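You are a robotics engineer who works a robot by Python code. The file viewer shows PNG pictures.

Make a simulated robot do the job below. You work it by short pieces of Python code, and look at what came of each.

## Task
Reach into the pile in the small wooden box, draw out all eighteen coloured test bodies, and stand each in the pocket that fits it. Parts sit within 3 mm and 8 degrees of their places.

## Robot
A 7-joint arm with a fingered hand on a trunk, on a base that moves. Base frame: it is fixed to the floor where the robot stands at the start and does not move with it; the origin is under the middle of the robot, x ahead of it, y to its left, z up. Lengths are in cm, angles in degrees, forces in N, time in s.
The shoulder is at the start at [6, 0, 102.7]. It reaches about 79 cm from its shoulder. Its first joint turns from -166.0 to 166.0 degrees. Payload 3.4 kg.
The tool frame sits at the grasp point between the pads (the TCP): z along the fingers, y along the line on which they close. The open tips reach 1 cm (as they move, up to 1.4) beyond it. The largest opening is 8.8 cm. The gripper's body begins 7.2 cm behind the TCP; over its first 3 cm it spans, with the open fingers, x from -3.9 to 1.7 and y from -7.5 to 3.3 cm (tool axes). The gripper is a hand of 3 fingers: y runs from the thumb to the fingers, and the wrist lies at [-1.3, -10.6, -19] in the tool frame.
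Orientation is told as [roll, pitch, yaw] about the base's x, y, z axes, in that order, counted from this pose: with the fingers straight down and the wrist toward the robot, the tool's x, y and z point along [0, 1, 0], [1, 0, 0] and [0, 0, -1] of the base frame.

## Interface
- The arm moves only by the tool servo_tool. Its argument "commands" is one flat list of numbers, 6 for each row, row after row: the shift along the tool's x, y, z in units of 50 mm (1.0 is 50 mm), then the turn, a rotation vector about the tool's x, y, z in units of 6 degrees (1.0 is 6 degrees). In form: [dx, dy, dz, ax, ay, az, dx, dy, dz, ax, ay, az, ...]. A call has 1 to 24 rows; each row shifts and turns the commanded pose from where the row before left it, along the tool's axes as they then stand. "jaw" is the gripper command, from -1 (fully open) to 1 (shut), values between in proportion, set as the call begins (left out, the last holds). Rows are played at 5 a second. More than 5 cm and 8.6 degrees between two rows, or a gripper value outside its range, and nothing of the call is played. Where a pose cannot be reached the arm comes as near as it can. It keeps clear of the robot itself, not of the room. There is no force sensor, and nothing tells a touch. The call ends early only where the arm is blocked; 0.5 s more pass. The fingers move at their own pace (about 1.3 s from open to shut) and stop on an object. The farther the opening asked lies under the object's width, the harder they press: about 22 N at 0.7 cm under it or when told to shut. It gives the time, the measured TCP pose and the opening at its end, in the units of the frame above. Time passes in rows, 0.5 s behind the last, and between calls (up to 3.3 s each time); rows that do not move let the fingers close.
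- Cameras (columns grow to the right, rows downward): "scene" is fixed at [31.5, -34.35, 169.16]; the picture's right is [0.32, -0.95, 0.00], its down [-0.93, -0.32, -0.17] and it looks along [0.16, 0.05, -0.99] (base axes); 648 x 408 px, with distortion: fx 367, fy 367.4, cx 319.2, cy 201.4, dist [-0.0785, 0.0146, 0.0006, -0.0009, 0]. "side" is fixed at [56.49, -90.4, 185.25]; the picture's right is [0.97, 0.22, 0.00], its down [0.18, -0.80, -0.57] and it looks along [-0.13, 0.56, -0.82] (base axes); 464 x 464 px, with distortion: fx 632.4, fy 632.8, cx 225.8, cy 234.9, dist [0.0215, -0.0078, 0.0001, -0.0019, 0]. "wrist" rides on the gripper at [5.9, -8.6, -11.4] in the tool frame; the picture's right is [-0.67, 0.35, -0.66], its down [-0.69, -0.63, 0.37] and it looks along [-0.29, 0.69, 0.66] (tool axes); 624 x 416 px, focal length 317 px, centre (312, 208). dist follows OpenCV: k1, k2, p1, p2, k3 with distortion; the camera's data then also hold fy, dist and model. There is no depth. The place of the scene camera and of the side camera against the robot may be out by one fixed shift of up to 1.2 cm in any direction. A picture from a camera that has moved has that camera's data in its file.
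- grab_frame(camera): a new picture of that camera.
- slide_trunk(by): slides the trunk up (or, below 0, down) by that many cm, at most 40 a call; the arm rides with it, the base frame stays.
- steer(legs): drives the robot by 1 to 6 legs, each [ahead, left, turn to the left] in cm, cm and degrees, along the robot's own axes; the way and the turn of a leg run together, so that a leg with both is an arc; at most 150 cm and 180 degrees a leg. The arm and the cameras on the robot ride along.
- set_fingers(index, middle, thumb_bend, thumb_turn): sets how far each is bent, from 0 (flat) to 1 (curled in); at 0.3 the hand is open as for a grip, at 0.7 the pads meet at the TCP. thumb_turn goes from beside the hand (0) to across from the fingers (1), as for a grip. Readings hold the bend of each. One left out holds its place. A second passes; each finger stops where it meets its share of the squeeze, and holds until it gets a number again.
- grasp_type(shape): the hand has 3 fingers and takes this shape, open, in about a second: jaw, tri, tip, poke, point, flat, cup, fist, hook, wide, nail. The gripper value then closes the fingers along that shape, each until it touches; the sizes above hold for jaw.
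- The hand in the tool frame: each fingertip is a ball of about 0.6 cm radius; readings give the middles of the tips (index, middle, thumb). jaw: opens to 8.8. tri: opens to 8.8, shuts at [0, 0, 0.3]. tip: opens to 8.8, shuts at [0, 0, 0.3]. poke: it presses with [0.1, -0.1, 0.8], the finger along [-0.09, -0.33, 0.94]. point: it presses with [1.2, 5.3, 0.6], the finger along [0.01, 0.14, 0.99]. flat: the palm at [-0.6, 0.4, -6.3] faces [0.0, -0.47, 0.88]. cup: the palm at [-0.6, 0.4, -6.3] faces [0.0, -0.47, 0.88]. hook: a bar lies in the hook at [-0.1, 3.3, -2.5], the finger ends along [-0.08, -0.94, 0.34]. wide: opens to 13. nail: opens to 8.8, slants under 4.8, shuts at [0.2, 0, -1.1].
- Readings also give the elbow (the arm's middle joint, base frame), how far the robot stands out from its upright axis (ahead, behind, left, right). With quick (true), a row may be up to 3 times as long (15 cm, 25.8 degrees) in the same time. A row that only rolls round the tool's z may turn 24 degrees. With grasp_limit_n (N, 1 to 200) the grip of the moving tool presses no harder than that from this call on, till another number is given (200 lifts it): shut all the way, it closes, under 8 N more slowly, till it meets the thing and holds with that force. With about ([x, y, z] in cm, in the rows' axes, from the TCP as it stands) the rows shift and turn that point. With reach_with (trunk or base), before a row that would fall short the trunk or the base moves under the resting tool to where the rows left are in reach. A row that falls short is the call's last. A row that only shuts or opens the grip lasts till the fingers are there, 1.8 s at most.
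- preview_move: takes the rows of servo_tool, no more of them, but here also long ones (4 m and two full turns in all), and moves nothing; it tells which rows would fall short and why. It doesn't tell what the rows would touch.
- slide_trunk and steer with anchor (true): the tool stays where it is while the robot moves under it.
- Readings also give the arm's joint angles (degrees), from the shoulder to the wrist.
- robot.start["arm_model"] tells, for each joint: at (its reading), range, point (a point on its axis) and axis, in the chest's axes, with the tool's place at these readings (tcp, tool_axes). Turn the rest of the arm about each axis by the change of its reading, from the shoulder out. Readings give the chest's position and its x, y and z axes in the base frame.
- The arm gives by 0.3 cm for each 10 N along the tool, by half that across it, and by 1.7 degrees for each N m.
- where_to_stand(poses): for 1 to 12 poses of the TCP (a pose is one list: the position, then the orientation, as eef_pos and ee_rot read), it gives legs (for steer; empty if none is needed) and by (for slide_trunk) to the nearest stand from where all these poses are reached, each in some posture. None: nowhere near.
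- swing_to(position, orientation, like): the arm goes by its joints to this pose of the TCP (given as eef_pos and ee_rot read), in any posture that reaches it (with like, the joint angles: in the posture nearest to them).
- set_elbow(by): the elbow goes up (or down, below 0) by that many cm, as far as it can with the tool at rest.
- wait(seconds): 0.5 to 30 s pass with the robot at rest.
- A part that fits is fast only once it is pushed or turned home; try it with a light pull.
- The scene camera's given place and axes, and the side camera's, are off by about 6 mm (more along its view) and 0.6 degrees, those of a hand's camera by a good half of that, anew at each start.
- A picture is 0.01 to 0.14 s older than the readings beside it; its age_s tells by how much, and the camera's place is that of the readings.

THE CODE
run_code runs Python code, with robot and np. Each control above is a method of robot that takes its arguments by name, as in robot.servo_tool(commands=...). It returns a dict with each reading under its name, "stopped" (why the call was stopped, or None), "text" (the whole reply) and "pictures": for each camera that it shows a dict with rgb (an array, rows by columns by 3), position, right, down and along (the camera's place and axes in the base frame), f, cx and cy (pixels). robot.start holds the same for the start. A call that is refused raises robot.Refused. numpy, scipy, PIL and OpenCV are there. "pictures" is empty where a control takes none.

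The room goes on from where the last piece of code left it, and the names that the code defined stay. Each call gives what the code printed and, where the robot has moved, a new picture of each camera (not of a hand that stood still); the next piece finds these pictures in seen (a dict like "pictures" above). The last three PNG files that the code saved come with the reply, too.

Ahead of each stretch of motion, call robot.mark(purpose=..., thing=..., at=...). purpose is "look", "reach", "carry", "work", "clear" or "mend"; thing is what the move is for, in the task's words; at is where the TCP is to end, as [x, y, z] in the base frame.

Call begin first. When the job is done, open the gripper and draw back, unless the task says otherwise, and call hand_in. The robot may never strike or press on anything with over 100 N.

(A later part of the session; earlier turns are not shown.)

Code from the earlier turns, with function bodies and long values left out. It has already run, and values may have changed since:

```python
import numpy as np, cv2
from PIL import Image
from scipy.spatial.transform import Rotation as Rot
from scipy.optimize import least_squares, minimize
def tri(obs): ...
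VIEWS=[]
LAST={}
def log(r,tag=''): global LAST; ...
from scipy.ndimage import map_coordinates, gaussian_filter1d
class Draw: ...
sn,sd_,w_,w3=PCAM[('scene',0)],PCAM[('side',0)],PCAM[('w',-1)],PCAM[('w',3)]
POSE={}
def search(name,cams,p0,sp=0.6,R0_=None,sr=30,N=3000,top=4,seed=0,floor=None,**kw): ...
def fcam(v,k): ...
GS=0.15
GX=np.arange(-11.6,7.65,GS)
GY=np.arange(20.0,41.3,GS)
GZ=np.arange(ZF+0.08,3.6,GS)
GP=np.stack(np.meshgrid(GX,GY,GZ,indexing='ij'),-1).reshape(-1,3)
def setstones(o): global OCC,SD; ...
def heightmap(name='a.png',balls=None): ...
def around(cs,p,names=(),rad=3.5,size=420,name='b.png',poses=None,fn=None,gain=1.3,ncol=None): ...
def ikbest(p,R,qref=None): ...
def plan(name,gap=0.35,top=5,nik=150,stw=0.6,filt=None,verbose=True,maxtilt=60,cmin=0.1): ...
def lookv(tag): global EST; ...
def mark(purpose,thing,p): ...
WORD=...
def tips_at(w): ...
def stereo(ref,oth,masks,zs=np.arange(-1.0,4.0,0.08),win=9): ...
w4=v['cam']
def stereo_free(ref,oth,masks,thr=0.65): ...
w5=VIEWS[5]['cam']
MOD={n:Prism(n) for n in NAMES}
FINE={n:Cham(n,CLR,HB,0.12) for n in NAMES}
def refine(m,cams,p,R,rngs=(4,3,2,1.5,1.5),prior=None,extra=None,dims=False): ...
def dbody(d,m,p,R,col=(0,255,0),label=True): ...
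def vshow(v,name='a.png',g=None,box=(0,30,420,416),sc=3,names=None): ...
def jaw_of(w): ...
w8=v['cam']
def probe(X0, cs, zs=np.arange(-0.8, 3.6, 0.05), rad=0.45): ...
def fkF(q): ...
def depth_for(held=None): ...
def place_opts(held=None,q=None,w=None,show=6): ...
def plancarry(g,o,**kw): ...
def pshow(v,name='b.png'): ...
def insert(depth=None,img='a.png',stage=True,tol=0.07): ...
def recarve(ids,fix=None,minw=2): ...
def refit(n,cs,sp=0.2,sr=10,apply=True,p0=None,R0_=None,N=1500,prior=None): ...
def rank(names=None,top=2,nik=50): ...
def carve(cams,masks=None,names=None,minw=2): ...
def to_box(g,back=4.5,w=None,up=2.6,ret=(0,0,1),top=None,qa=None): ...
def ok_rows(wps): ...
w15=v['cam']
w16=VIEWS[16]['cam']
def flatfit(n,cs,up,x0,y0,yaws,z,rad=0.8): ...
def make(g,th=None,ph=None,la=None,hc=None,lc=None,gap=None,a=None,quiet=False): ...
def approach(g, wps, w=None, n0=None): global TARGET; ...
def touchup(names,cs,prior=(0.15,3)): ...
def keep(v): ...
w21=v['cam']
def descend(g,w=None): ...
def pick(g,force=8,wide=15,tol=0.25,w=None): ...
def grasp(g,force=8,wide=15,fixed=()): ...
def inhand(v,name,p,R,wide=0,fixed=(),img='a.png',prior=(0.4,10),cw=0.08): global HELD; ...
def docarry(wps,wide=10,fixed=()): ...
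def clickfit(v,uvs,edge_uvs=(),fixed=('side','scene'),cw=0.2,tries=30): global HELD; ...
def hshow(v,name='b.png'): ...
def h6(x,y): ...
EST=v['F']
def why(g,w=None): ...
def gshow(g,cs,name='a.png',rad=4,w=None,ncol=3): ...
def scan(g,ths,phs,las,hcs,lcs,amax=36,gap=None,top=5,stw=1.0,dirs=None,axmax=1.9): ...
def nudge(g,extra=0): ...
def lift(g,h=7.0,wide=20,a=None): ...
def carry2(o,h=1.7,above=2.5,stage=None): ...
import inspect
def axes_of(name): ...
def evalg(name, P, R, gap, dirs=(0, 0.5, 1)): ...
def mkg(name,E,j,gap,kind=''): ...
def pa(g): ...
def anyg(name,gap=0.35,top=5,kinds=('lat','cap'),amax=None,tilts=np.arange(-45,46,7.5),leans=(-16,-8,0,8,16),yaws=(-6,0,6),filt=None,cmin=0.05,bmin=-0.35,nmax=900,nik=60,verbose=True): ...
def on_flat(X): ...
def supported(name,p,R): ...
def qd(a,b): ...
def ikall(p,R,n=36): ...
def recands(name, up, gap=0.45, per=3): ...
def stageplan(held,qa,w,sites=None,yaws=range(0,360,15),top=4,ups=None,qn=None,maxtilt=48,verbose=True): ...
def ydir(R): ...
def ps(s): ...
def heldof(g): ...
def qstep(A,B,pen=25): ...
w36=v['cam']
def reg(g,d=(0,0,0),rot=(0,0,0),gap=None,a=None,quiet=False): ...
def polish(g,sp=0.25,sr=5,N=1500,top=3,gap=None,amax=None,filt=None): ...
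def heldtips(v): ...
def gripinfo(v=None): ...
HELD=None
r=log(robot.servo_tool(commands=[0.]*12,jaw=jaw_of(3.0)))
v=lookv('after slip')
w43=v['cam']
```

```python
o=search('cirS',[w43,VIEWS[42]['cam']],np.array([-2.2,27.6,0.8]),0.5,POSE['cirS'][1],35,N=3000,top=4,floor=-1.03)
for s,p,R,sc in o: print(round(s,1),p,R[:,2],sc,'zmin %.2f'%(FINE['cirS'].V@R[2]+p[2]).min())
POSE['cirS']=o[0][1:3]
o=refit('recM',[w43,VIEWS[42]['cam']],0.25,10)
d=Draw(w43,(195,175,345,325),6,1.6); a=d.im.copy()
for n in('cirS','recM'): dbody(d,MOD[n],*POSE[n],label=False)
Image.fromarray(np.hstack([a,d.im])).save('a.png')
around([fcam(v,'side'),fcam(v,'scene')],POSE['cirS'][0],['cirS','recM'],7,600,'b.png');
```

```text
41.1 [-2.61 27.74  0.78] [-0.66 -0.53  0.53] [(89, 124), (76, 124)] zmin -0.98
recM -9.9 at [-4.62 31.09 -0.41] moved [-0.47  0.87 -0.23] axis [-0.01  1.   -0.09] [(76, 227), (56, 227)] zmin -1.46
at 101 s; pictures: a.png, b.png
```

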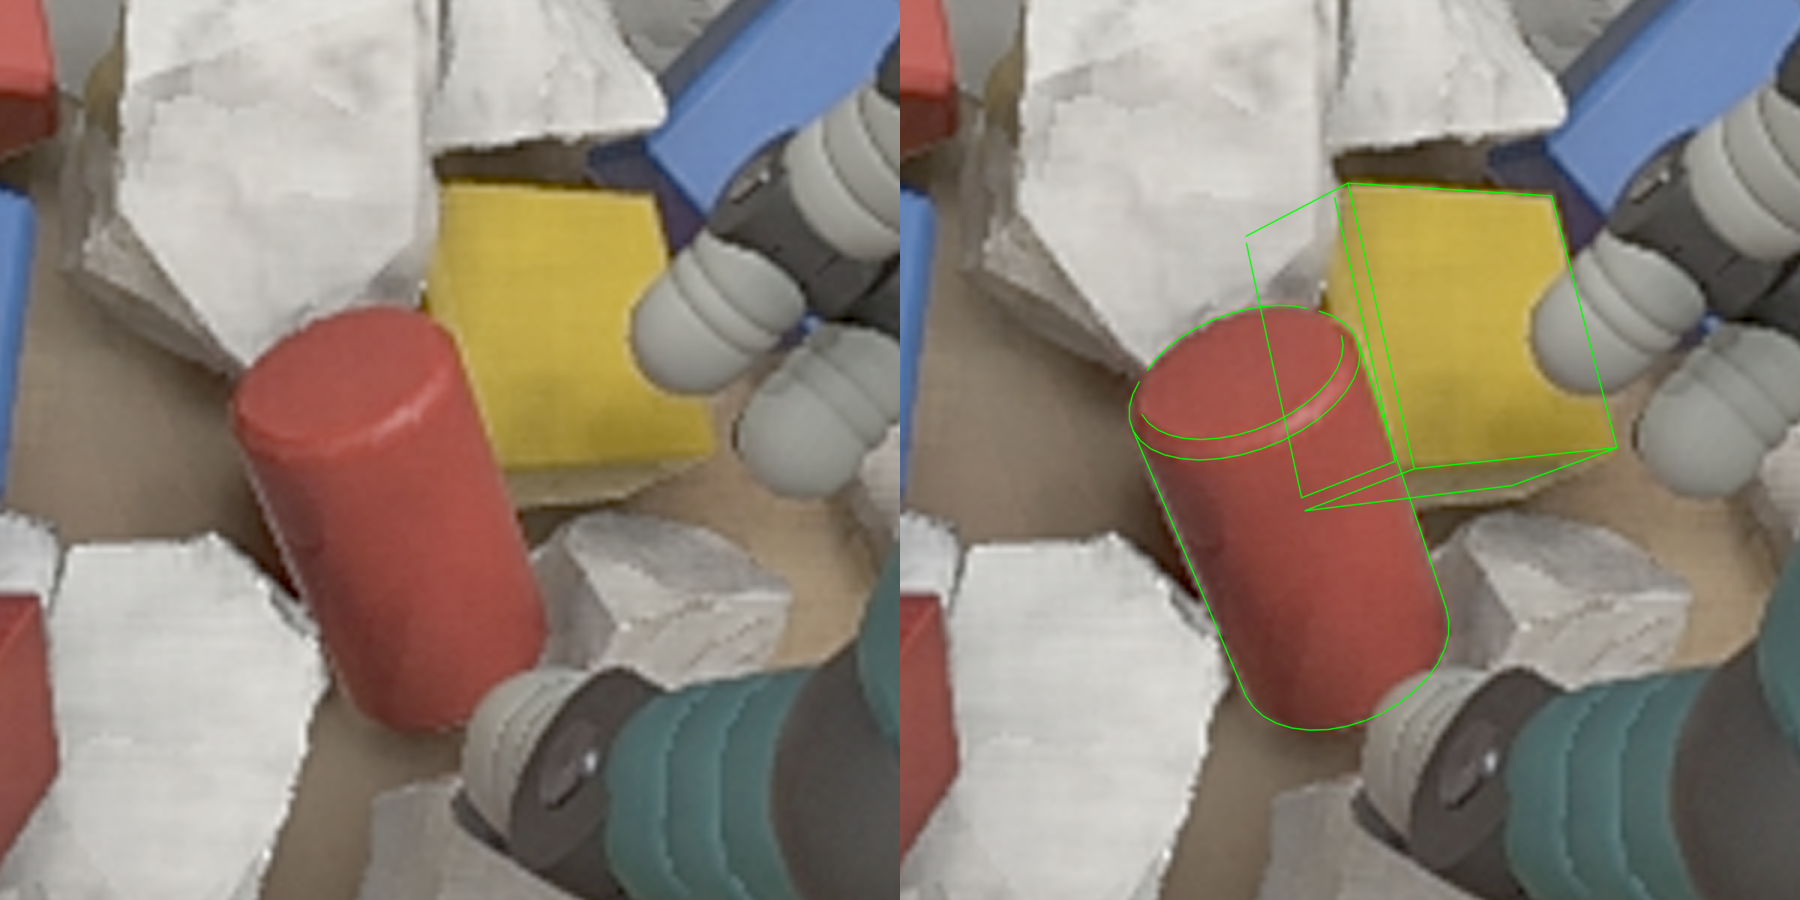

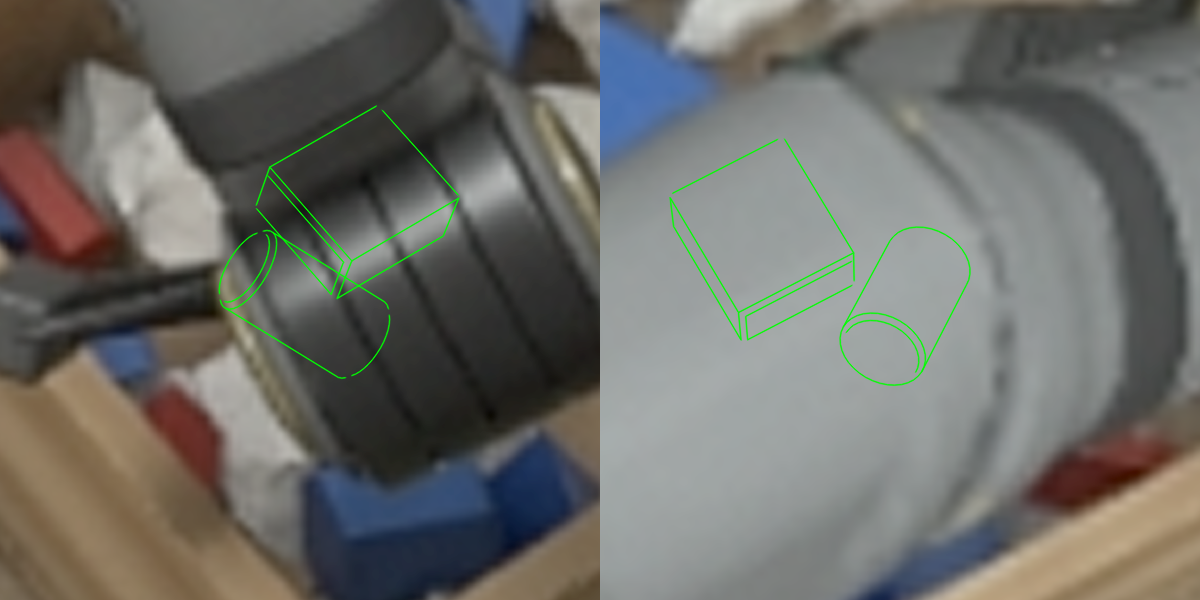

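```python
print(POSE['recM'][1].round(2))
b=flatfit('recM',[w43,VIEWS[42]['cam']],0,-4.2,30.6,range(80,101,1),-0.16); print([(round(s,1),p,y) for s,p,R,y in b[:3]]); POSE['recM']=b[0][1:3]
def stonemask(c):
    X=GP[OCC.ravel()]; u=np.round(c.proj(X)).astype(int); H,W=c.rgb.shape[:2]; M=np.zeros((H,W),np.uint8); k=(u[:,0]>=0)&(u[:,0]<W)&(u[:,1]>=0)&(u[:,1]<H)&((X-c.p)@c.R[2]>2); M[u[k,1],u[k,0]]=1
    return cv2.morphologyEx(M,cv2.MORPH_CLOSE,np.ones((5,5),np.uint8))
ims=[]
for i in(36,37,38,39,40,43):
    c=VIEWS[i]['cam']; u=c.proj(np.array([-5.5,28,1.])); h=5*317/((np.array([-5.5,28,1.])-c.p)@c.R[2]); d=Draw(c,(u[0]-h,u[1]-h,u[0]+h,u[1]+h),500.5/2/h,1.2); ims.append(d.im[:500,:500])
Image.fromarray(np.vstack([np.hstack(ims[:3]),np.hstack(ims[3:])])).save('a.png')
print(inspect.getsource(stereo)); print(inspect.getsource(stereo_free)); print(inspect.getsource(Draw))
```

```text
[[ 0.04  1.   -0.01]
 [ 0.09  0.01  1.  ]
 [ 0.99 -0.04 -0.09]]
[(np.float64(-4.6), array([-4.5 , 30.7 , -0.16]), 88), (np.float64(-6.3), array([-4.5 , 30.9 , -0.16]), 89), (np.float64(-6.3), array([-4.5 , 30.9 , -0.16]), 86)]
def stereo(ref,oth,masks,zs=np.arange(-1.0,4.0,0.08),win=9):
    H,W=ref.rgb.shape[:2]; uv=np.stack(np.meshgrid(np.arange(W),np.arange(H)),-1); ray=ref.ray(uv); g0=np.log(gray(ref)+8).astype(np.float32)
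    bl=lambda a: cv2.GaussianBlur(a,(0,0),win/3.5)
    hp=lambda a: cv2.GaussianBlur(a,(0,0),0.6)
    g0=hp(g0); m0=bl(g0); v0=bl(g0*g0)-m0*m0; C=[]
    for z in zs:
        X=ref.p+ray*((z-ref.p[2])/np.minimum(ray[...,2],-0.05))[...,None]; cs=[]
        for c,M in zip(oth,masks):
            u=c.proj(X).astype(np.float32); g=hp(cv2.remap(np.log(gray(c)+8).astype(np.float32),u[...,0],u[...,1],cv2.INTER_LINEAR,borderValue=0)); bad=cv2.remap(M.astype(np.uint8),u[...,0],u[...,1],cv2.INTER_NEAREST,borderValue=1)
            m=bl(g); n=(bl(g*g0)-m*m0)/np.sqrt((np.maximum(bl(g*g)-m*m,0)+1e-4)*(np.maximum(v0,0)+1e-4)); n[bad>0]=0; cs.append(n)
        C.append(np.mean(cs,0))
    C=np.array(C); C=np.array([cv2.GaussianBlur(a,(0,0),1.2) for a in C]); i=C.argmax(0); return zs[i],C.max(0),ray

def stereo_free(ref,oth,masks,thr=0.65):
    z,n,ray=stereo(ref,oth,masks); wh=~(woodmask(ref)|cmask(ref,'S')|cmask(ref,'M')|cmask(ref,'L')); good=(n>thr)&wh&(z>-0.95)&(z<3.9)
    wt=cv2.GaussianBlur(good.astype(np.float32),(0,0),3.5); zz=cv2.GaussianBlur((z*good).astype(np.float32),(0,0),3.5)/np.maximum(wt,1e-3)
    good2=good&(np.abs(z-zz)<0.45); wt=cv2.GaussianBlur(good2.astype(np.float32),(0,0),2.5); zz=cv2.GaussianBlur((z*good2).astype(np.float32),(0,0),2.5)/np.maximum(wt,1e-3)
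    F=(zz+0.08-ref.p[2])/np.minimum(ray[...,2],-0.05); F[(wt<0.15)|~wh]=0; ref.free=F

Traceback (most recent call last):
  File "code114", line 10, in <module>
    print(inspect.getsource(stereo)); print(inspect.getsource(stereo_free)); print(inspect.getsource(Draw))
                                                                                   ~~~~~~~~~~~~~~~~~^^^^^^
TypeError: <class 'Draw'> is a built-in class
at 101 s; pictures: a.png
```

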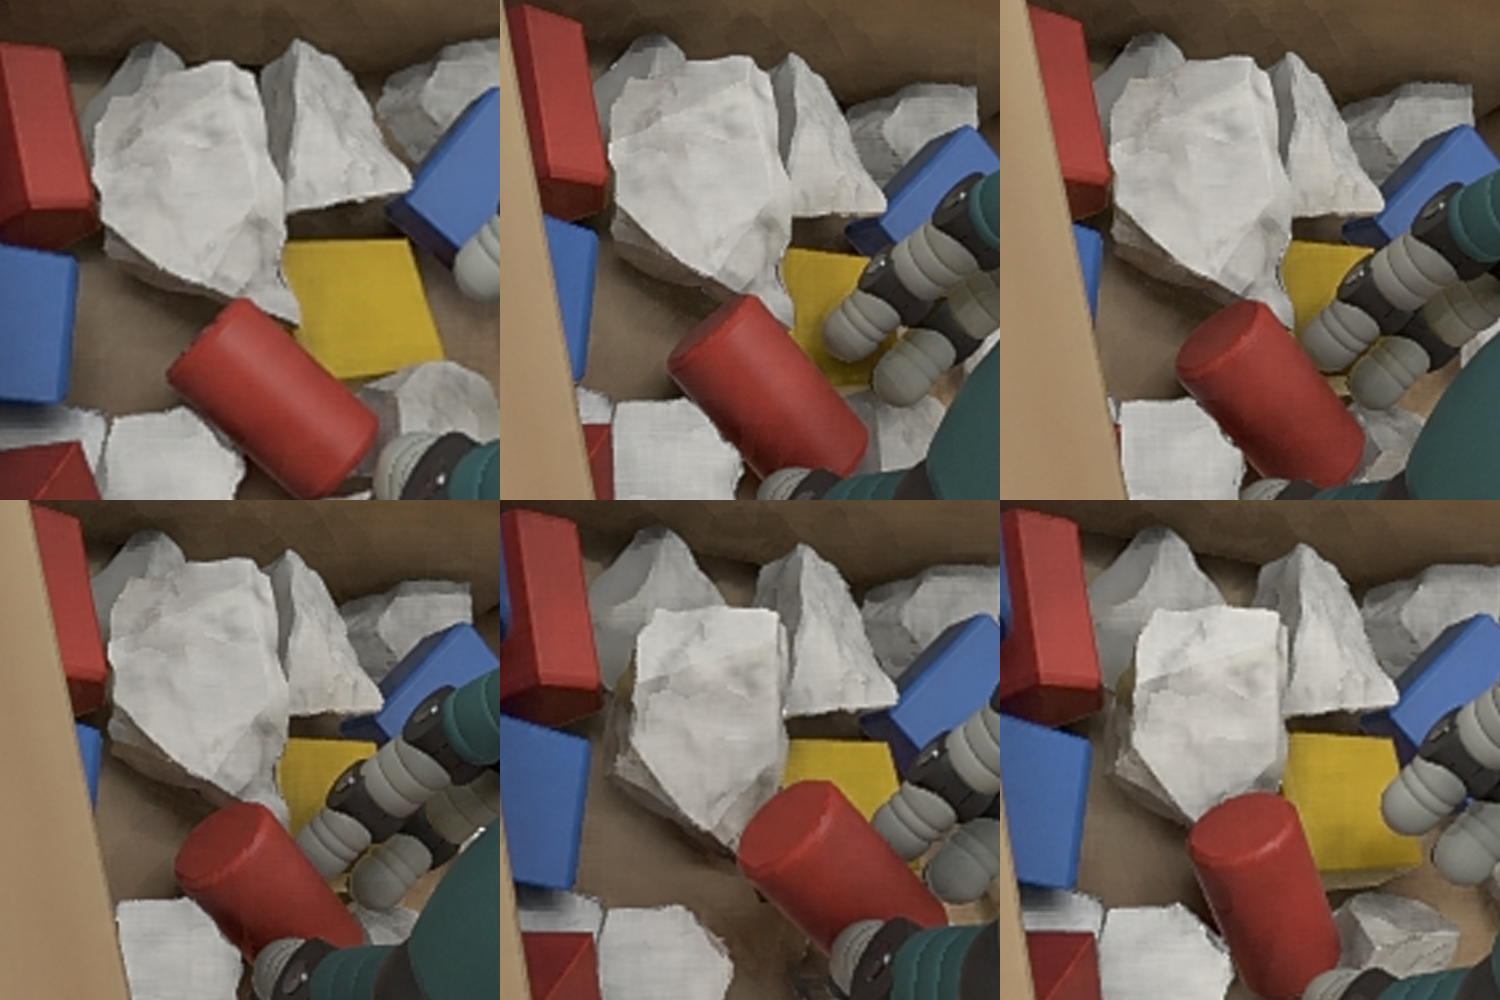

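```python
POSE['recM']=refine(MOD['recM'],[w43],*POSE['recM'],rngs=(3,2,1.5),prior=(0.3,3),extra=lambda p,R:np.array([(p[2]+0.16)*60,R[2,1]*100,R[2,2]*100]))[:2]; print(POSE['recM'][0],POSE['recM'][1][:,2])
CR={36:(178,152),38:(208,115),43:(196,145)}; ims=[]
for i,(x,y) in CR.items():
    im=VIEWS[i]['cam'].rgb[y:y+110,x:x+85].astype(float); im=np.clip((im-70)*1.7,0,255).astype(np.uint8); ims.append(cv2.resize(im,None,fx=7,fy=7,interpolation=cv2.INTER_CUBIC))
Image.fromarray(np.hstack(ims)).save('a.png')
```

```text
[-4.5  30.73 -0.16] [ 0.03  1.   -0.  ]
at 101 s; pictures: a.png
```

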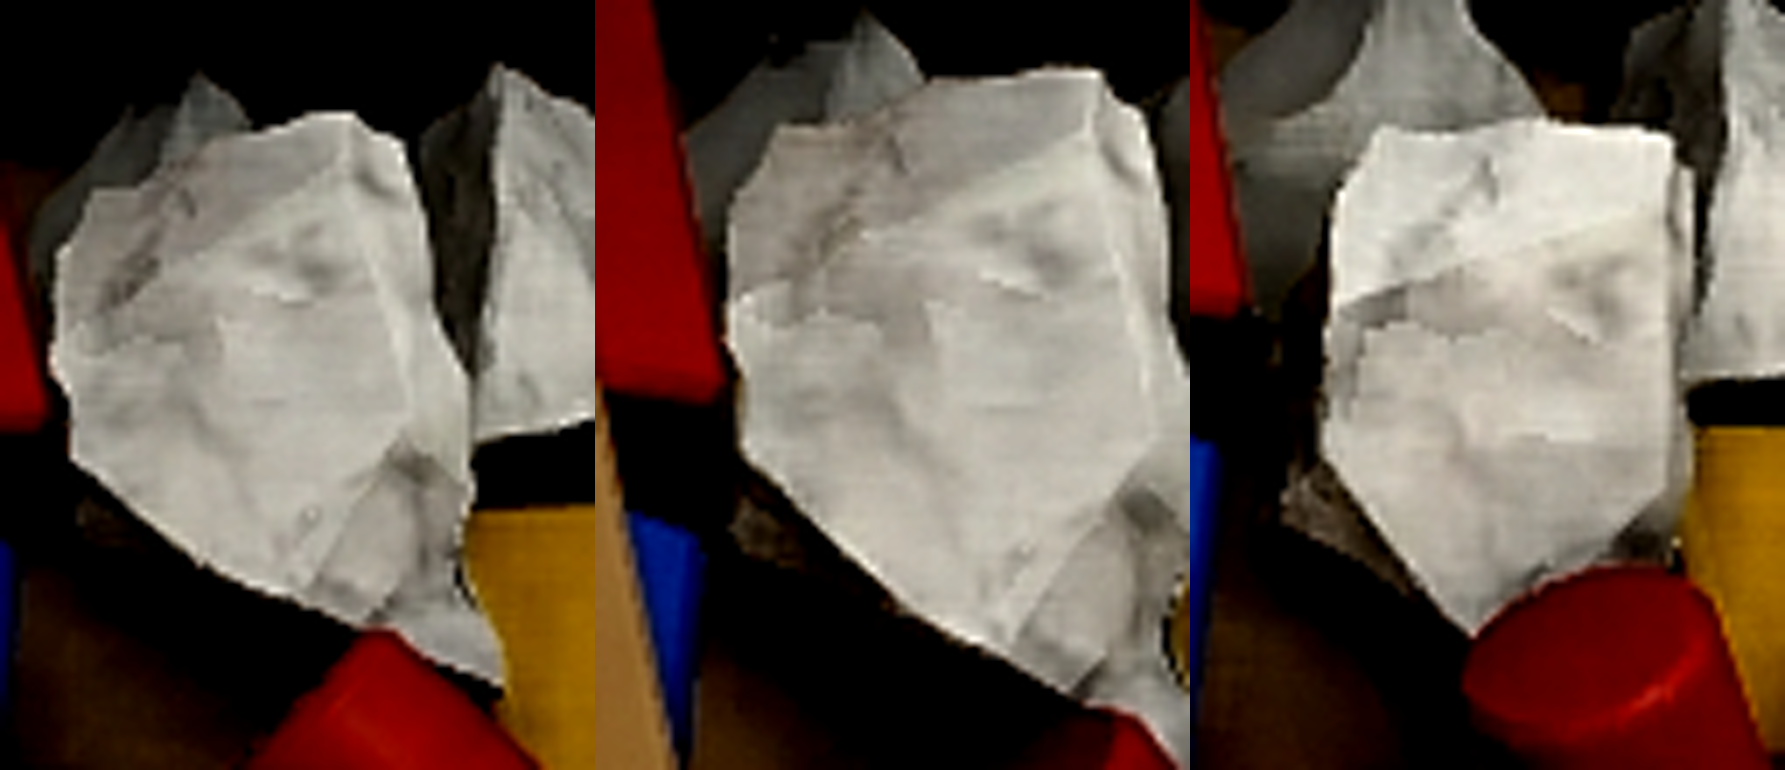

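```python
pts=[((350,115),(1098,72),(1668,135)),((92,192),(778,128),(1380,128)),((72,456),(742,453),(1324,456)),((402,432),(1148,452),(1665,490)),((312,298),(1040,295),(1597,338)),((190,207),(895,152),(1490,178)),((160,337),(838,317),(1420,324)),((312,268),(1050,258),(1608,305))]
def cv_(i,k,xy): return np.array([CR[i][0]+(xy[0]-595*k+.5)/7-.5,CR[i][1]+(xy[1]+.5)/7-.5])
X=[];U=[]
for a,b,c in pts:
    x,e=tri([(w36,cv_(36,0,a)),(VIEWS[38]['cam'],cv_(38,1,b))]); X.append(x); U.append(cv_(43,2,c)); print(x,e)
X=np.array(X);U=np.array(U); c0=np.array([-7.2,27.3,0.5])
f=lambda x:np.r_[(w43.proj((X-c0)@Rot.from_rotvec(x[3:]).as_matrix().T+c0+x[:3])-U).ravel(),x[:3]*1.0]
o=least_squares(f,np.zeros(6)); print(o.x[:3],np.degrees(o.x[3:]),np.abs(o.fun[:-3]).mean()); Rs=Rot.from_rotvec(o.x[3:]).as_matrix(); print((X-c0)@Rs.T+c0+o.x[:3])
tipX=tri([(w36,cv_(36,0,(500,686))),(w21,np.array([0,0]))][:1]+[(VIEWS[37]['cam'],VIEWS[37]['cam'].proj(np.array([-3.9,28.3,1.])))])[0]; print(tipX,Rs@(tipX-c0)+c0+o.x[:3])
def movestone(sel,Rs,t,c0):
    o_=OCC.copy(); blob=o_&sel; o_[blob]=False; Xb=(GP-c0-t)@Rs+c0; q=(Xb-[GX[0],GY[0],GZ[0]])/GS
    nb=map_coordinates(blob.astype(np.float32),q.T,order=1).reshape(OCC.shape)>0.5; setstones(o_|nb)
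G3=GP.reshape(*OCC.shape,3); sel=(G3[...,0]>-9.3)&(G3[...,0]<-3)&(G3[...,1]>25)&(G3[...,1]<28.9)
OCC0=OCC.copy(); movestone(sel,Rs,o.x[:3],c0); heightmap('a.png')
```

```text
[-8.89 27.76  2.66] [array([-0. , -0.1]), array([0. , 0.1])]
[-9.01 25.96  1.1 ] [array([0.1, 0.1]), array([-0.1, -0.2])]
[-6.59 25.4   0.6 ] [array([0.2, 0.6]), array([-0.1, -0.8])]
[-5.8  27.42  2.41] [array([-0.1, -0.5]), array([0.1, 0.7])]
[-7.34 27.25  1.97] [array([0.1, 0.4]), array([-0.1, -0.5])]
[-8.58 26.56  1.6 ] [array([-0.2, -0.4]), array([0.1, 0.5])]
[-7.74 26.43  0.67] [array([0.1, 0.1]), array([-0. , -0.2])]
[-7.47 27.16  2.26] [array([0.1, 0.4]), array([-0.1, -0.5])]
[ 0.46  0.56 -0.54] [-3.66 10.92  1.25] 0.9469418714458389
[[-8.   28.43  2.37]
 [-8.36 26.53  0.98]
 [-6.06 25.97  0.06]
 [-5.01 28.13  1.56]
 [-6.6  27.9   1.43]
 [-7.86 27.17  1.35]
 [-7.21 27.    0.29]
 [-6.67 27.83  1.75]]
[-4.14 28.99  0.27] [-3.82 29.58 -0.95]
at 101 s; pictures: a.png
```

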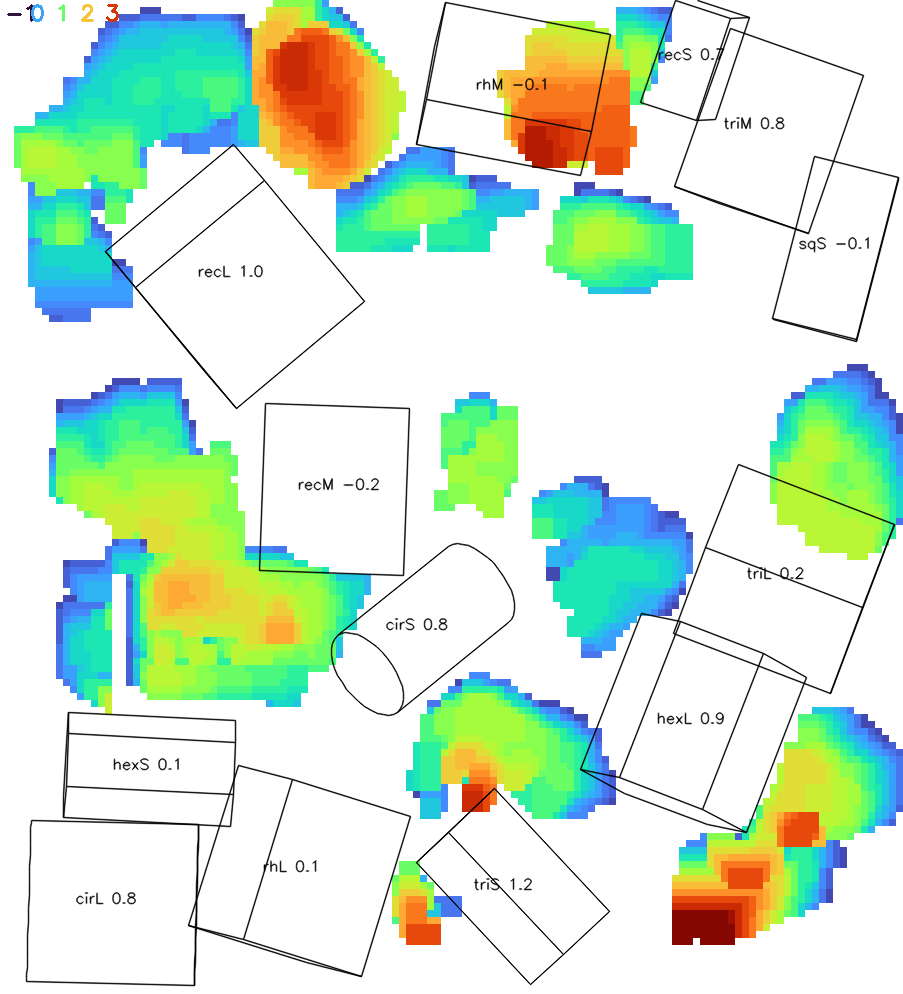

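```python
keep(v); out=plan('cirS',top=10,nik=120,stw=1.3,gap=0.35,filt=lambda G,P,R:np.abs(G[:,5])<0.16); print(EST[0],ydir(EST[1]),np.round(LAST['joint angles']))
```

```text
cirS s-0.33 G [0.0, 50.0, 12.0, 1.1, 0.0] w1.97 ang [20.0, 26.0] clr [ 1.51  0.29 -0.41] pc0.55 dz0.00 tilt8 ydir116>174 [6, 38, 14, 106, 42, 56, -141] [4, 55, 10, 85, -37, 91, -129]
cirS s-0.36 G [0.0, 45.0, 0.0, 1.1, 0.0] w1.90 ang [21.0, 27.0] clr [ 1.53  0.35 -0.64] pc0.86 dz0.00 tilt14 ydir126>180 [-8, 37, -2, 106, 51, 62, -158] [-5, 54, -1, 85, -30, 89, -146]
cirS s-0.39 G [0.0, 45.0, 12.0, 1.1, -0.15] w1.95 ang [28.0, 33.0] clr [ 1.62  0.35 -0.37] pc0.58 dz0.00 tilt12 ydir115>159 [-7, 34, -2, 110, 56, 58, -153] [-7, 58, -11, 76, -12, 92, -137]
cirS s-0.39 G [0.0, 55.0, 6.0, 1.1, 0.0] w1.95 ang [17.0, 23.0] clr [ 1.33  0.4  -0.6 ] pc0.65 dz0.00 tilt12 ydir117>20 [-6, 43, -2, 98, 50, 70, -143] [45, 53, 1, 92, 55, 77, -77]
cirS s-0.39 G [0.0, 55.0, 12.0, 1.1, 0.0] w1.98 ang [18.0, 24.0] clr [ 1.53  0.34 -0.48] pc0.53 dz0.00 tilt6 ydir117>25 [-9, 39, -3, 101, 48, 65, -140] [44, 55, 3, 87, 49, 79, -72]
cirS s-0.40 G [0.0, 55.0, 0.0, 1.1, 0.0] w1.93 ang [17.0, 23.0] clr [ 1.55  0.33 -0.63] pc0.68 dz0.00 tilt6 ydir126>15 [1, 41, 12, 98, 34, 64, -139] [56, 53, 12, 97, 53, 70, -79]
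cirS s-0.41 G [0.0, 50.0, 0.0, 1.1, 0.0] w1.92 ang [19.0, 25.0] clr [ 1.54  0.4  -0.64] pc0.76 dz0.00 tilt9 ydir126>30 [-9, 39, -3, 102, 47, 65, -151] [44, 55, 3, 88, 49, 79, -82]
cirS s-0.45 G [0.0, 60.0, 6.0, 1.1, 0.0] w1.96 ang [15.0, 22.0] clr [ 1.33  0.41 -0.59] pc0.39 dz0.00 tilt12 ydir118>20 [-7, 45, -2, 93, 47, 74, -138] [46, 57, 2, 89, 55, 81, -75]
cirS s-0.45 G [0.0, 50.0, 6.0, 1.1, 0.0] w1.94 ang [19.0, 25.0] clr [ 1.32  0.33 -0.61] pc0.68 dz0.00 tilt13 ydir117>170 [-5, 40, -1, 103, 54, 67, -150] [-3, 58, -1, 78, -27, 94, -136]
cirS s-0.51 G [0.0, 55.0, -6.0, 1.1, 0.0] w1.93 ang [17.0, 23.0] clr [ 1.35  0.52 -0.68] pc0.63 dz0.00 tilt11 ydir126>10 [-8, 44, -2, 94, 46, 74, -147] [45, 51, -3, 102, 69, 75, -88]
[-1.48 27.79  4.01] 132.64966091825596 [ -19.   44.  -11.   86.   42.   79. -142.]
at 101 s; pictures: none, as the robot has not moved
```

```python
g=out[0]; ar=np.arange
cs_=scan(g,ths=g['G'][0]+ar(-40,41,8),phs=ar(40,66,5),las=(0,4,8,12),hcs=(0.7,0.9,1.05,1.2),lcs=(-0.1,0,0.1,0.2),amax=26,gap=0.3,top=8,stw=1.2)
for h in cs_[:4]: why(h); print('ydir %.0f'%ydir(h['R']),'z',h['R'][:,2],(heldtips(dict(tips=tips_at(h['w']+0.6)))@h['R'].T+h['P']).round(2).tolist(),ikbest(h['P'],h['R']))
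gshow(cs_[0],[w43,w36,w21],'a.png',3.5)
```

```text
0.59 self 0.18 G [-8.  40.  12.   1.2  0.1] w1.94 ang [22. 21. 12.] axial [1.36 0.44 1.53] margin +x-x+z-z [0.2 0.3 0.3 0.4] clr [ 0.88  0.39 -0.32] dz0.00 tips z [1.53 1.89 0.94]
0.59 self 0.23 G [-8.  45.  12.   1.2  0.1] w1.95 ang [21. 19. 11.] axial [1.42 0.41 1.52] margin +x-x+z-z [0.3 0.4 0.3 0.4] clr [ 1.14  0.38 -0.35] dz0.00 tips z [1.57 1.83 0.95]
0.57 self 0.23 G [-8.  50.  12.   1.2  0.1] w1.96 ang [19. 17. 10.] axial [1.47 0.38 1.51] margin +x-x+z-z [0.3 0.5 0.3 0.4] clr [ 1.28  0.31 -0.37] dz0.00 tips z [1.62 1.76 0.97]
0.55 self 0.26 G [ 0.  50.  12.   1.2 -0.1] w1.97 ang [13. 24.  8.] axial [1.46 0.39 1.5 ] margin +x-x+z-z [0.4 0.3 0.7 0.2] clr [ 1.65  0.44 -0.35] dz0.00 tips z [1.58 1.76 1.3 ]
0.54 self 0.25 G [-8.  40.  12.   1.2  0. ] w1.95 ang [19. 24. 10.] axial [1.35 0.45 1.53] margin +x-x+z-z [0.4 0.2 0.5 0.3] clr [ 0.95  0.42 -0.36] dz0.00 tips z [1.61 1.97 1.01]
0.54 self 0.27 G [ 0.  45.  12.   1.2 -0.1] w1.96 ang [14. 26.  8.] axial [1.4  0.42 1.52] margin +x-x+z-z [0.5 0.2 0.7 0.2] clr [ 1.63  0.39 -0.35] dz0.00 tips z [1.53 1.83 1.29]
0.53 self 0.24 G [-8.  55.  12.   1.2  0.1] w1.97 ang [17. 15. 10.] axial [1.52 0.36 1.49] margin +x-x+z-z [0.2 0.7 0.4 0.5] clr [ 1.29  0.3  -0.39] dz0.00 tips z [1.67 1.7  0.98]
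0.53 self 0.25 G [-8.  45.  12.   1.2  0. ] w1.96 ang [17. 22.  9.] axial [1.41 0.41 1.52] margin +x-x+z-z [0.4 0.3 0.5 0.3] clr [ 1.21  0.39 -0.38] dz0.00 tips z [1.65 1.91 1.03]
   static 1.16 back 3.0 sphere 21 [-3.69 22.16  7.65];   bodies 0.39 back 0.0 sphere 0 [-4.64 28.61  1.59];   self 0.18 back 0.6 sphere 2 [-3.06 25.15  1.44];   stones -0.32 back 0.0 sphere 2 [-2.97 25.32  0.88]; a [-0.15 -0.28  0.95]
ydir 110 z [ 0.15  0.28 -0.95] [[-4.75, 28.95, 1.66], [-3.44, 29.33, 2.01], [-2.96, 25.32, 0.97]] (array([  13.19,   36.35,   16.4 ,  114.37,   57.05,   52.16, -156.6 ]), np.float64(0.37728961865281435))
   static 1.26 back 0.0 sphere 2 [-2.92 25.28  0.88];   bodies 0.38 back 0.0 sphere 23 [-2.84 23.96  3.24];   self 0.23 back 0.6 sphere 2 [-2.97 25.13  1.46];   stones -0.35 back 0.0 sphere 2 [-2.92 25.28  0.88]; a [-0.07 -0.25  0.96]
ydir 111 z [ 0.07  0.25 -0.96] [[-4.79, 28.93, 1.7], [-3.48, 29.36, 1.94], [-2.92, 25.32, 0.99]] (array([  -3.1 ,   37.01,   -0.74,  109.87,   60.52,   61.64, -153.76]), np.float64(0.3102094667656225))
   static 1.28 back 0.0 sphere 2 [-2.89 25.29  0.9 ];   bodies 0.31 back 0.0 sphere 23 [-2.59 24.06  3.28];   self 0.23 back 0.6 sphere 2 [-2.89 25.16  1.48];   stones -0.37 back 0.0 sphere 2 [-2.89 25.29  0.9 ]; a [ 0.   -0.22  0.97]
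ydir 112 z [-0.    0.22 -0.97] [[-4.83, 28.9, 1.75], [-3.52, 29.39, 1.88], [-2.89, 25.33, 1.0]] (array([  -4.2 ,   39.3 ,   -1.11,  105.12,   55.82,   64.95, -147.15]), np.float64(0.31199057572926314))
   static 1.65 back 0.0 sphere 2 [-2.62 25.32  1.27];   bodies 0.44 back 0.0 sphere 0 [-4.73 28.54  1.61];   self 0.26 back 0.0 sphere 2 [-2.62 25.32  1.27];   stones -0.35 back 0.0 sphere 20 [-2.54 24.99  2.07]; a [-0.05 -0.14  0.99]
ydir 116 z [ 0.05  0.14 -0.99] [[-4.86, 28.84, 1.64], [-3.61, 29.43, 1.81], [-2.62, 25.37, 1.37]] (array([  -8.18,   36.54,   -2.41,  105.82,   51.57,   61.35, -146.5 ]), np.float64(0.29936939930846035))
at 101 s; pictures: a.png
```

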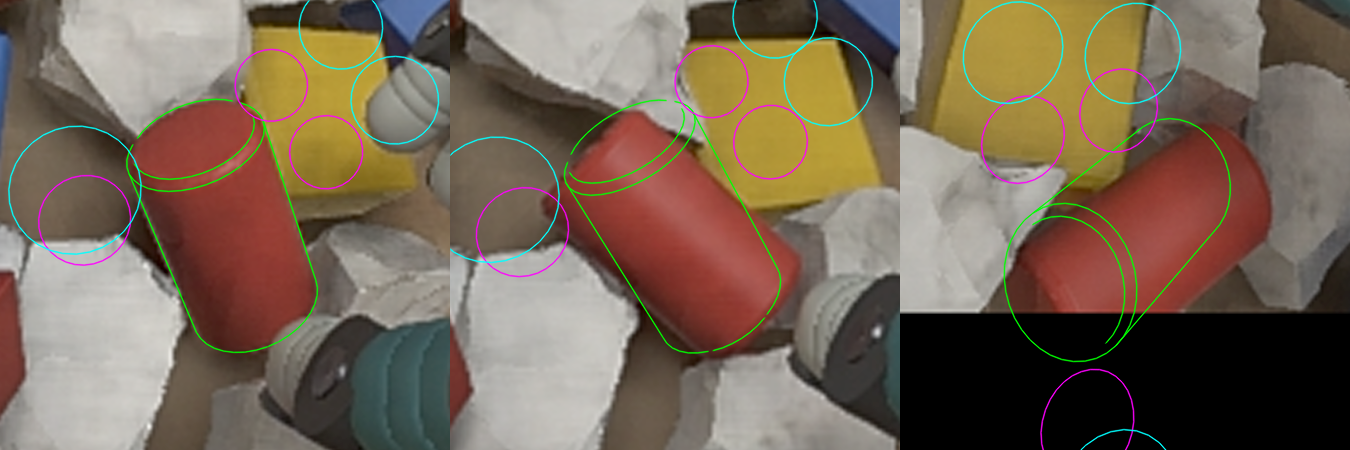

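```python
ims=[]; CR={36:(165,240),38:(180,240),43:(180,240)}
for i,(x,y) in CR.items():
    im=VIEWS[i]['cam'].rgb[y:y+110,x:x+85].astype(float); im=np.clip((im-30)*1.3,0,255).astype(np.uint8); ims.append(cv2.resize(im,None,fx=7,fy=7,interpolation=cv2.INTER_CUBIC))
Image.fromarray(np.hstack(ims)).save('a.png')
around([w3,w4,w5,w8,w15,w16],np.array([-1.5,25.5,1.]),[],3,450,'b.png',ncol=3,gain=1.1);
```

```text
at 101 s; pictures: a.png, b.png
```

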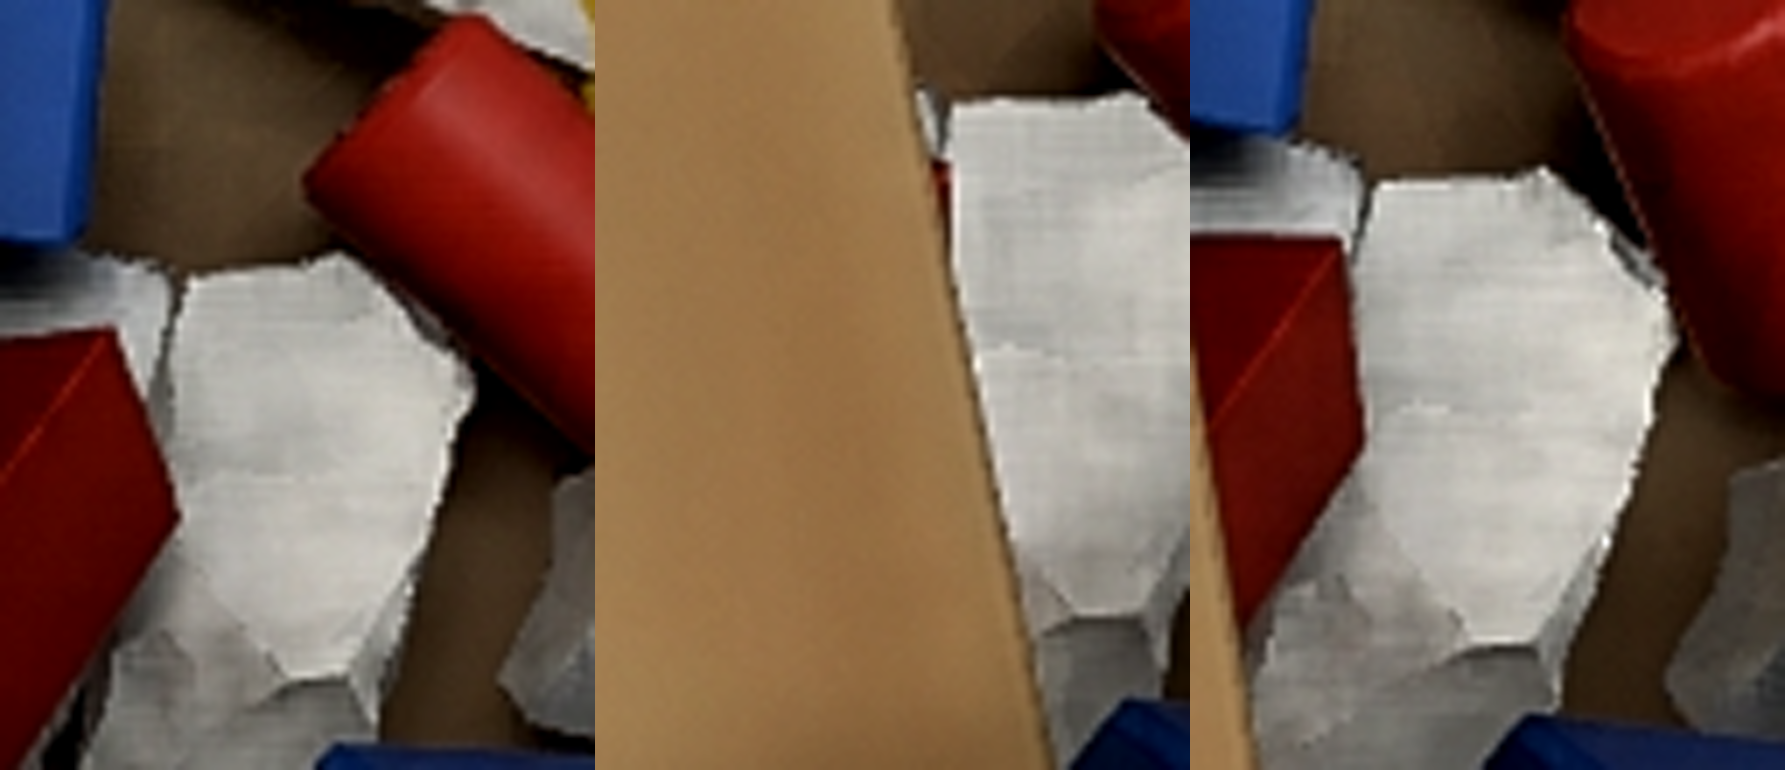

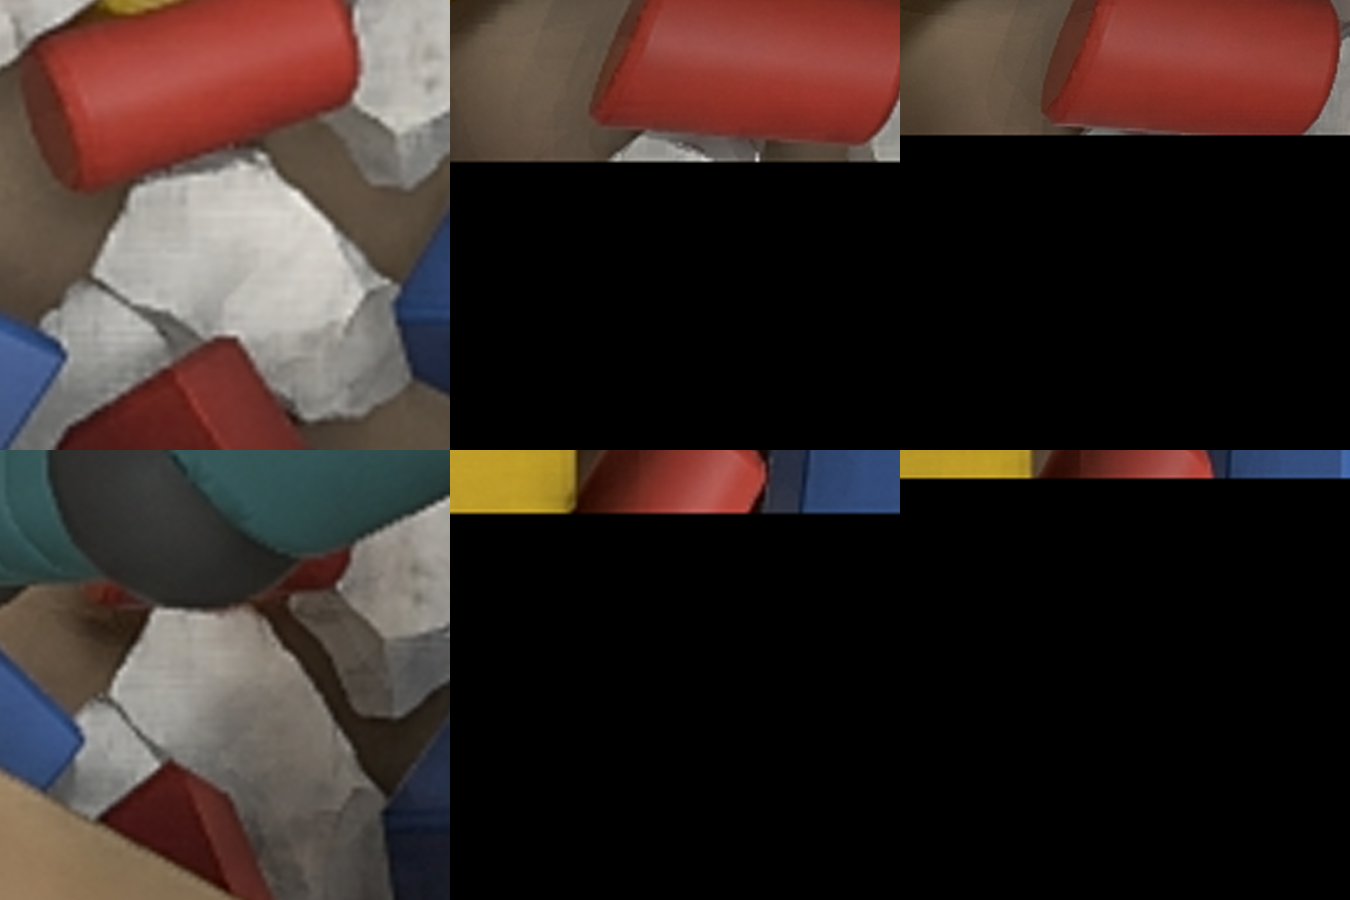

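```python
def ar_(c,p,rad,size,xy):
    u=c.proj(p); h=rad*c.K[0,0]/((p-c.p)@c.R[2]); return u-h+(np.array(xy)+.5)/((size+.5)/2/h)-.5
p_=np.array([-1.5,25.5,1.])
for a,b,c,d in [((190,278),(950,103),(1378,183),(95,275)),((338,260),(1140,96),(1545,172),(133,186)),((472,385),None,(1672,310),(262,155))]:
    obs=[(w36,cv_(36,0,a)),(w43,cv_(43,2,c)),(w3,ar_(w3,p_,3,450,d))]+([(VIEWS[38]['cam'],cv_(38,1,b))] if b else []); print(*tri(obs))
for xy in[(-1.6,25.3),(-1,25.5),(-0.3,25.3)]: print(xy,probe(np.array(xy),[w36,w43,w3]))
```

```text
[-2.82 24.72  0.48] [array([-0.7,  0.3]), array([ 0.9, -0.3]), array([-0.7,  0.3]), array([0.6, 0.7])]
[-2.68 25.87  0.76] [array([ 0.4, -0.4]), array([ 0.7, -0.2]), array([0.2, 0.1]), array([-1.2,  0.5])]
[-1.39 26.47  1.1 ] [array([-0.4, -0.6]), array([1.4, 1.5]), array([-1. ,  0.4])]
(-1.6, 25.3) (1.05, 0.78)
(-1, 25.5) (0.35, 0.76)
(-0.3, 25.3) (0.95, 0.93)
at 101 s; pictures: none, as the robot has not moved
```

```python
def clipplane(sel,pts,pad=0.08):
    pts=np.array(pts); c=np.linalg.lstsq(np.c_[pts[:,:2],np.ones(len(pts))],pts[:,2],rcond=None)[0]; o_=OCC.copy(); o_[sel&(G3[...,2]>G3[...,0]*c[0]+G3[...,1]*c[1]+c[2]+pad)]=False; setstones(o_)
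def boxsel(x0,x1,y0,y1): return (G3[...,0]>x0)&(G3[...,0]<x1)&(G3[...,1]>y0)&(G3[...,1]<y1)
clipplane(boxsel(-3.2,-0.8,24.2,26.9),[(-2.82,24.72,.48),(-2.68,25.87,.76),(-1.39,26.47,1.1),(-1.6,25.3,1.0)])
clipplane(boxsel(-7,-3.2,25.5,29.3),[(-6.6,27.9,1.6),(-6.06,25.97,0.3),(-5.01,28.13,1.56)],0.1)
cs_=scan(g,ths=g['G'][0]+ar(-16,25,4),phs=ar(40,61,5),las=(0,3,6,9),hcs=(0.8,0.9,1.0,1.1,1.2),lcs=(-0.05,0,0.05,0.1,0.15),amax=24,gap=0.3,top=8,stw=1.2,axmax=1.5)
for h in cs_[:4]: why(h); print('ydir %.0f'%ydir(h['R']),'z',h['R'][:,2],(heldtips(dict(tips=tips_at(h['w']+0.6)))@h['R'].T+h['P']).round(2).tolist(),ikbest(h['P'],h['R']))
gshow(cs_[0],[w43,w36,w3],'a.png',3.5)
```

```text
0.68 self 0.27 G [ 0.   55.    9.    1.1  -0.05] w1.96 ang [12. 19.  5.] axial [1.46 0.31 1.34] margin +x-x+z-z [0.4 0.4 0.6 0.3] clr [ 1.47  0.47 -0.32] dz0.00 tips z [1.62 1.69 1.14]
0.65 self 0.27 G [ 0.   50.    9.    1.1  -0.05] w1.95 ang [13. 22.  6.] axial [1.41 0.34 1.35] margin +x-x+z-z [0.4 0.3 0.5 0.2] clr [ 1.46  0.43 -0.33] dz0.00 tips z [1.57 1.75 1.13]
0.65 self 0.22 G [ 0.   45.    9.    1.2  -0.05] w1.94 ang [15. 24.  7.] axial [1.46 0.48 1.46] margin +x-x+z-z [0.4 0.2 0.6 0.2] clr [ 1.5   0.46 -0.32] dz0.00 tips z [1.57 1.87 1.17]
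0.63 self 0.27 G [ 0.  55.   9.   1.1  0. ] w1.96 ang [13. 18.  6.] axial [1.46 0.31 1.34] margin +x-x+z-z [0.4 0.5 0.5 0.3] clr [ 1.43  0.43 -0.35] dz0.00 tips z [1.58 1.65 1.1 ]
0.63 self 0.22 G [ 0.   45.    9.    1.1  -0.05] w1.94 ang [15. 24.  7.] axial [1.36 0.38 1.36] margin +x-x+z-z [0.5 0.2 0.6 0.2] clr [ 1.45  0.39 -0.33] dz0.00 tips z [1.52 1.82 1.11]
0.62 self 0.23 G [ 4.   50.    6.    1.1  -0.05] w1.94 ang [13. 21.  4.] axial [1.46 0.4  1.3 ] margin +x-x+z-z [0.4 0.3 0.6 0.2] clr [ 1.48  0.45 -0.34] dz0.00 tips z [1.55 1.75 1.14]
0.60 self 0.27 G [ 0.  50.   9.   1.1  0. ] w1.95 ang [15. 20.  7.] axial [1.41 0.34 1.35] margin +x-x+z-z [0.4 0.4 0.5 0.3] clr [ 1.42  0.4  -0.37] dz0.00 tips z [1.53 1.71 1.09]
0.59 self 0.26 G [ 0.   60.    9.    1.   -0.05] w1.97 ang [10. 17.  5.] axial [1.41 0.19 1.23] margin +x-x+z-z [0.4 0.6 0.6 0.3] clr [ 1.43  0.36 -0.38] dz0.00 tips z [1.62 1.57 1.1 ]
   static 1.47 back 0.0 sphere 2 [-2.55 25.4   1.09];   bodies 0.47 back 0.0 sphere 1 [-3.49 29.24  1.73];   self 0.27 back 0.0 sphere 2 [-2.55 25.4   1.09];   stones -0.32 back 0.0 sphere 2 [-2.55 25.4   1.09]; a [ 0.05 -0.14  0.99]
ydir 117 z [-0.05  0.14 -0.99] [[-4.86, 28.84, 1.71], [-3.61, 29.47, 1.76], [-2.55, 25.45, 1.19]] (array([  -7.8 ,   40.92,   -2.36,   99.58,   48.78,   67.76, -141.96]), np.float64(0.3207687925862212))
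   static 1.46 back 0.0 sphere 2 [-2.57 25.39  1.08];   bodies 0.43 back 0.0 sphere 0 [-4.69 28.57  1.62];   self 0.27 back 0.0 sphere 2 [-2.57 25.39  1.08];   stones -0.33 back 0.0 sphere 2 [-2.57 25.39  1.08]; a [-0.03 -0.18  0.98]
ydir 116 z [ 0.03  0.18 -0.98] [[-4.83, 28.86, 1.66], [-3.57, 29.45, 1.83], [-2.58, 25.44, 1.18]] (array([  -6.53,   38.37,   -1.86,  104.43,   52.64,   63.97, -148.1 ]), np.float64(0.31279346877964115))
   static 1.50 back 0.0 sphere 2 [-2.68 25.36  1.12];   bodies 0.46 back 0.0 sphere 0 [-4.71 28.49  1.62];   self 0.22 back 0.6 sphere 2 [-2.75 25.23  1.71];   stones -0.32 back 0.0 sphere 0 [-4.71 28.49  1.62]; a [-0.11 -0.22  0.97]
ydir 116 z [ 0.11  0.22 -0.97] [[-4.86, 28.82, 1.66], [-3.6, 29.38, 1.95], [-2.67, 25.37, 1.22]] (array([  -5.15,   35.98,   -1.36,  109.23,   57.13,   60.71, -154.95]), np.float64(0.3093862294259513))
   static 1.43 back 0.0 sphere 2 [-2.58 25.39  1.05];   bodies 0.43 back 0.0 sphere 1 [-3.52 29.24  1.69];   self 0.27 back 0.0 sphere 2 [-2.58 25.39  1.05];   stones -0.35 back 0.0 sphere 2 [-2.58 25.39  1.05]; a [ 0.05 -0.14  0.99]
ydir 117 z [-0.05  0.14 -0.99] [[-4.88, 28.83, 1.67], [-3.64, 29.47, 1.72], [-2.58, 25.45, 1.15]] (array([  -7.79,   40.94,   -2.35,   99.65,   48.8 ,   67.7 , -142.03]), np.float64(0.3207078255372815))
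at 101 s; pictures: a.png
```

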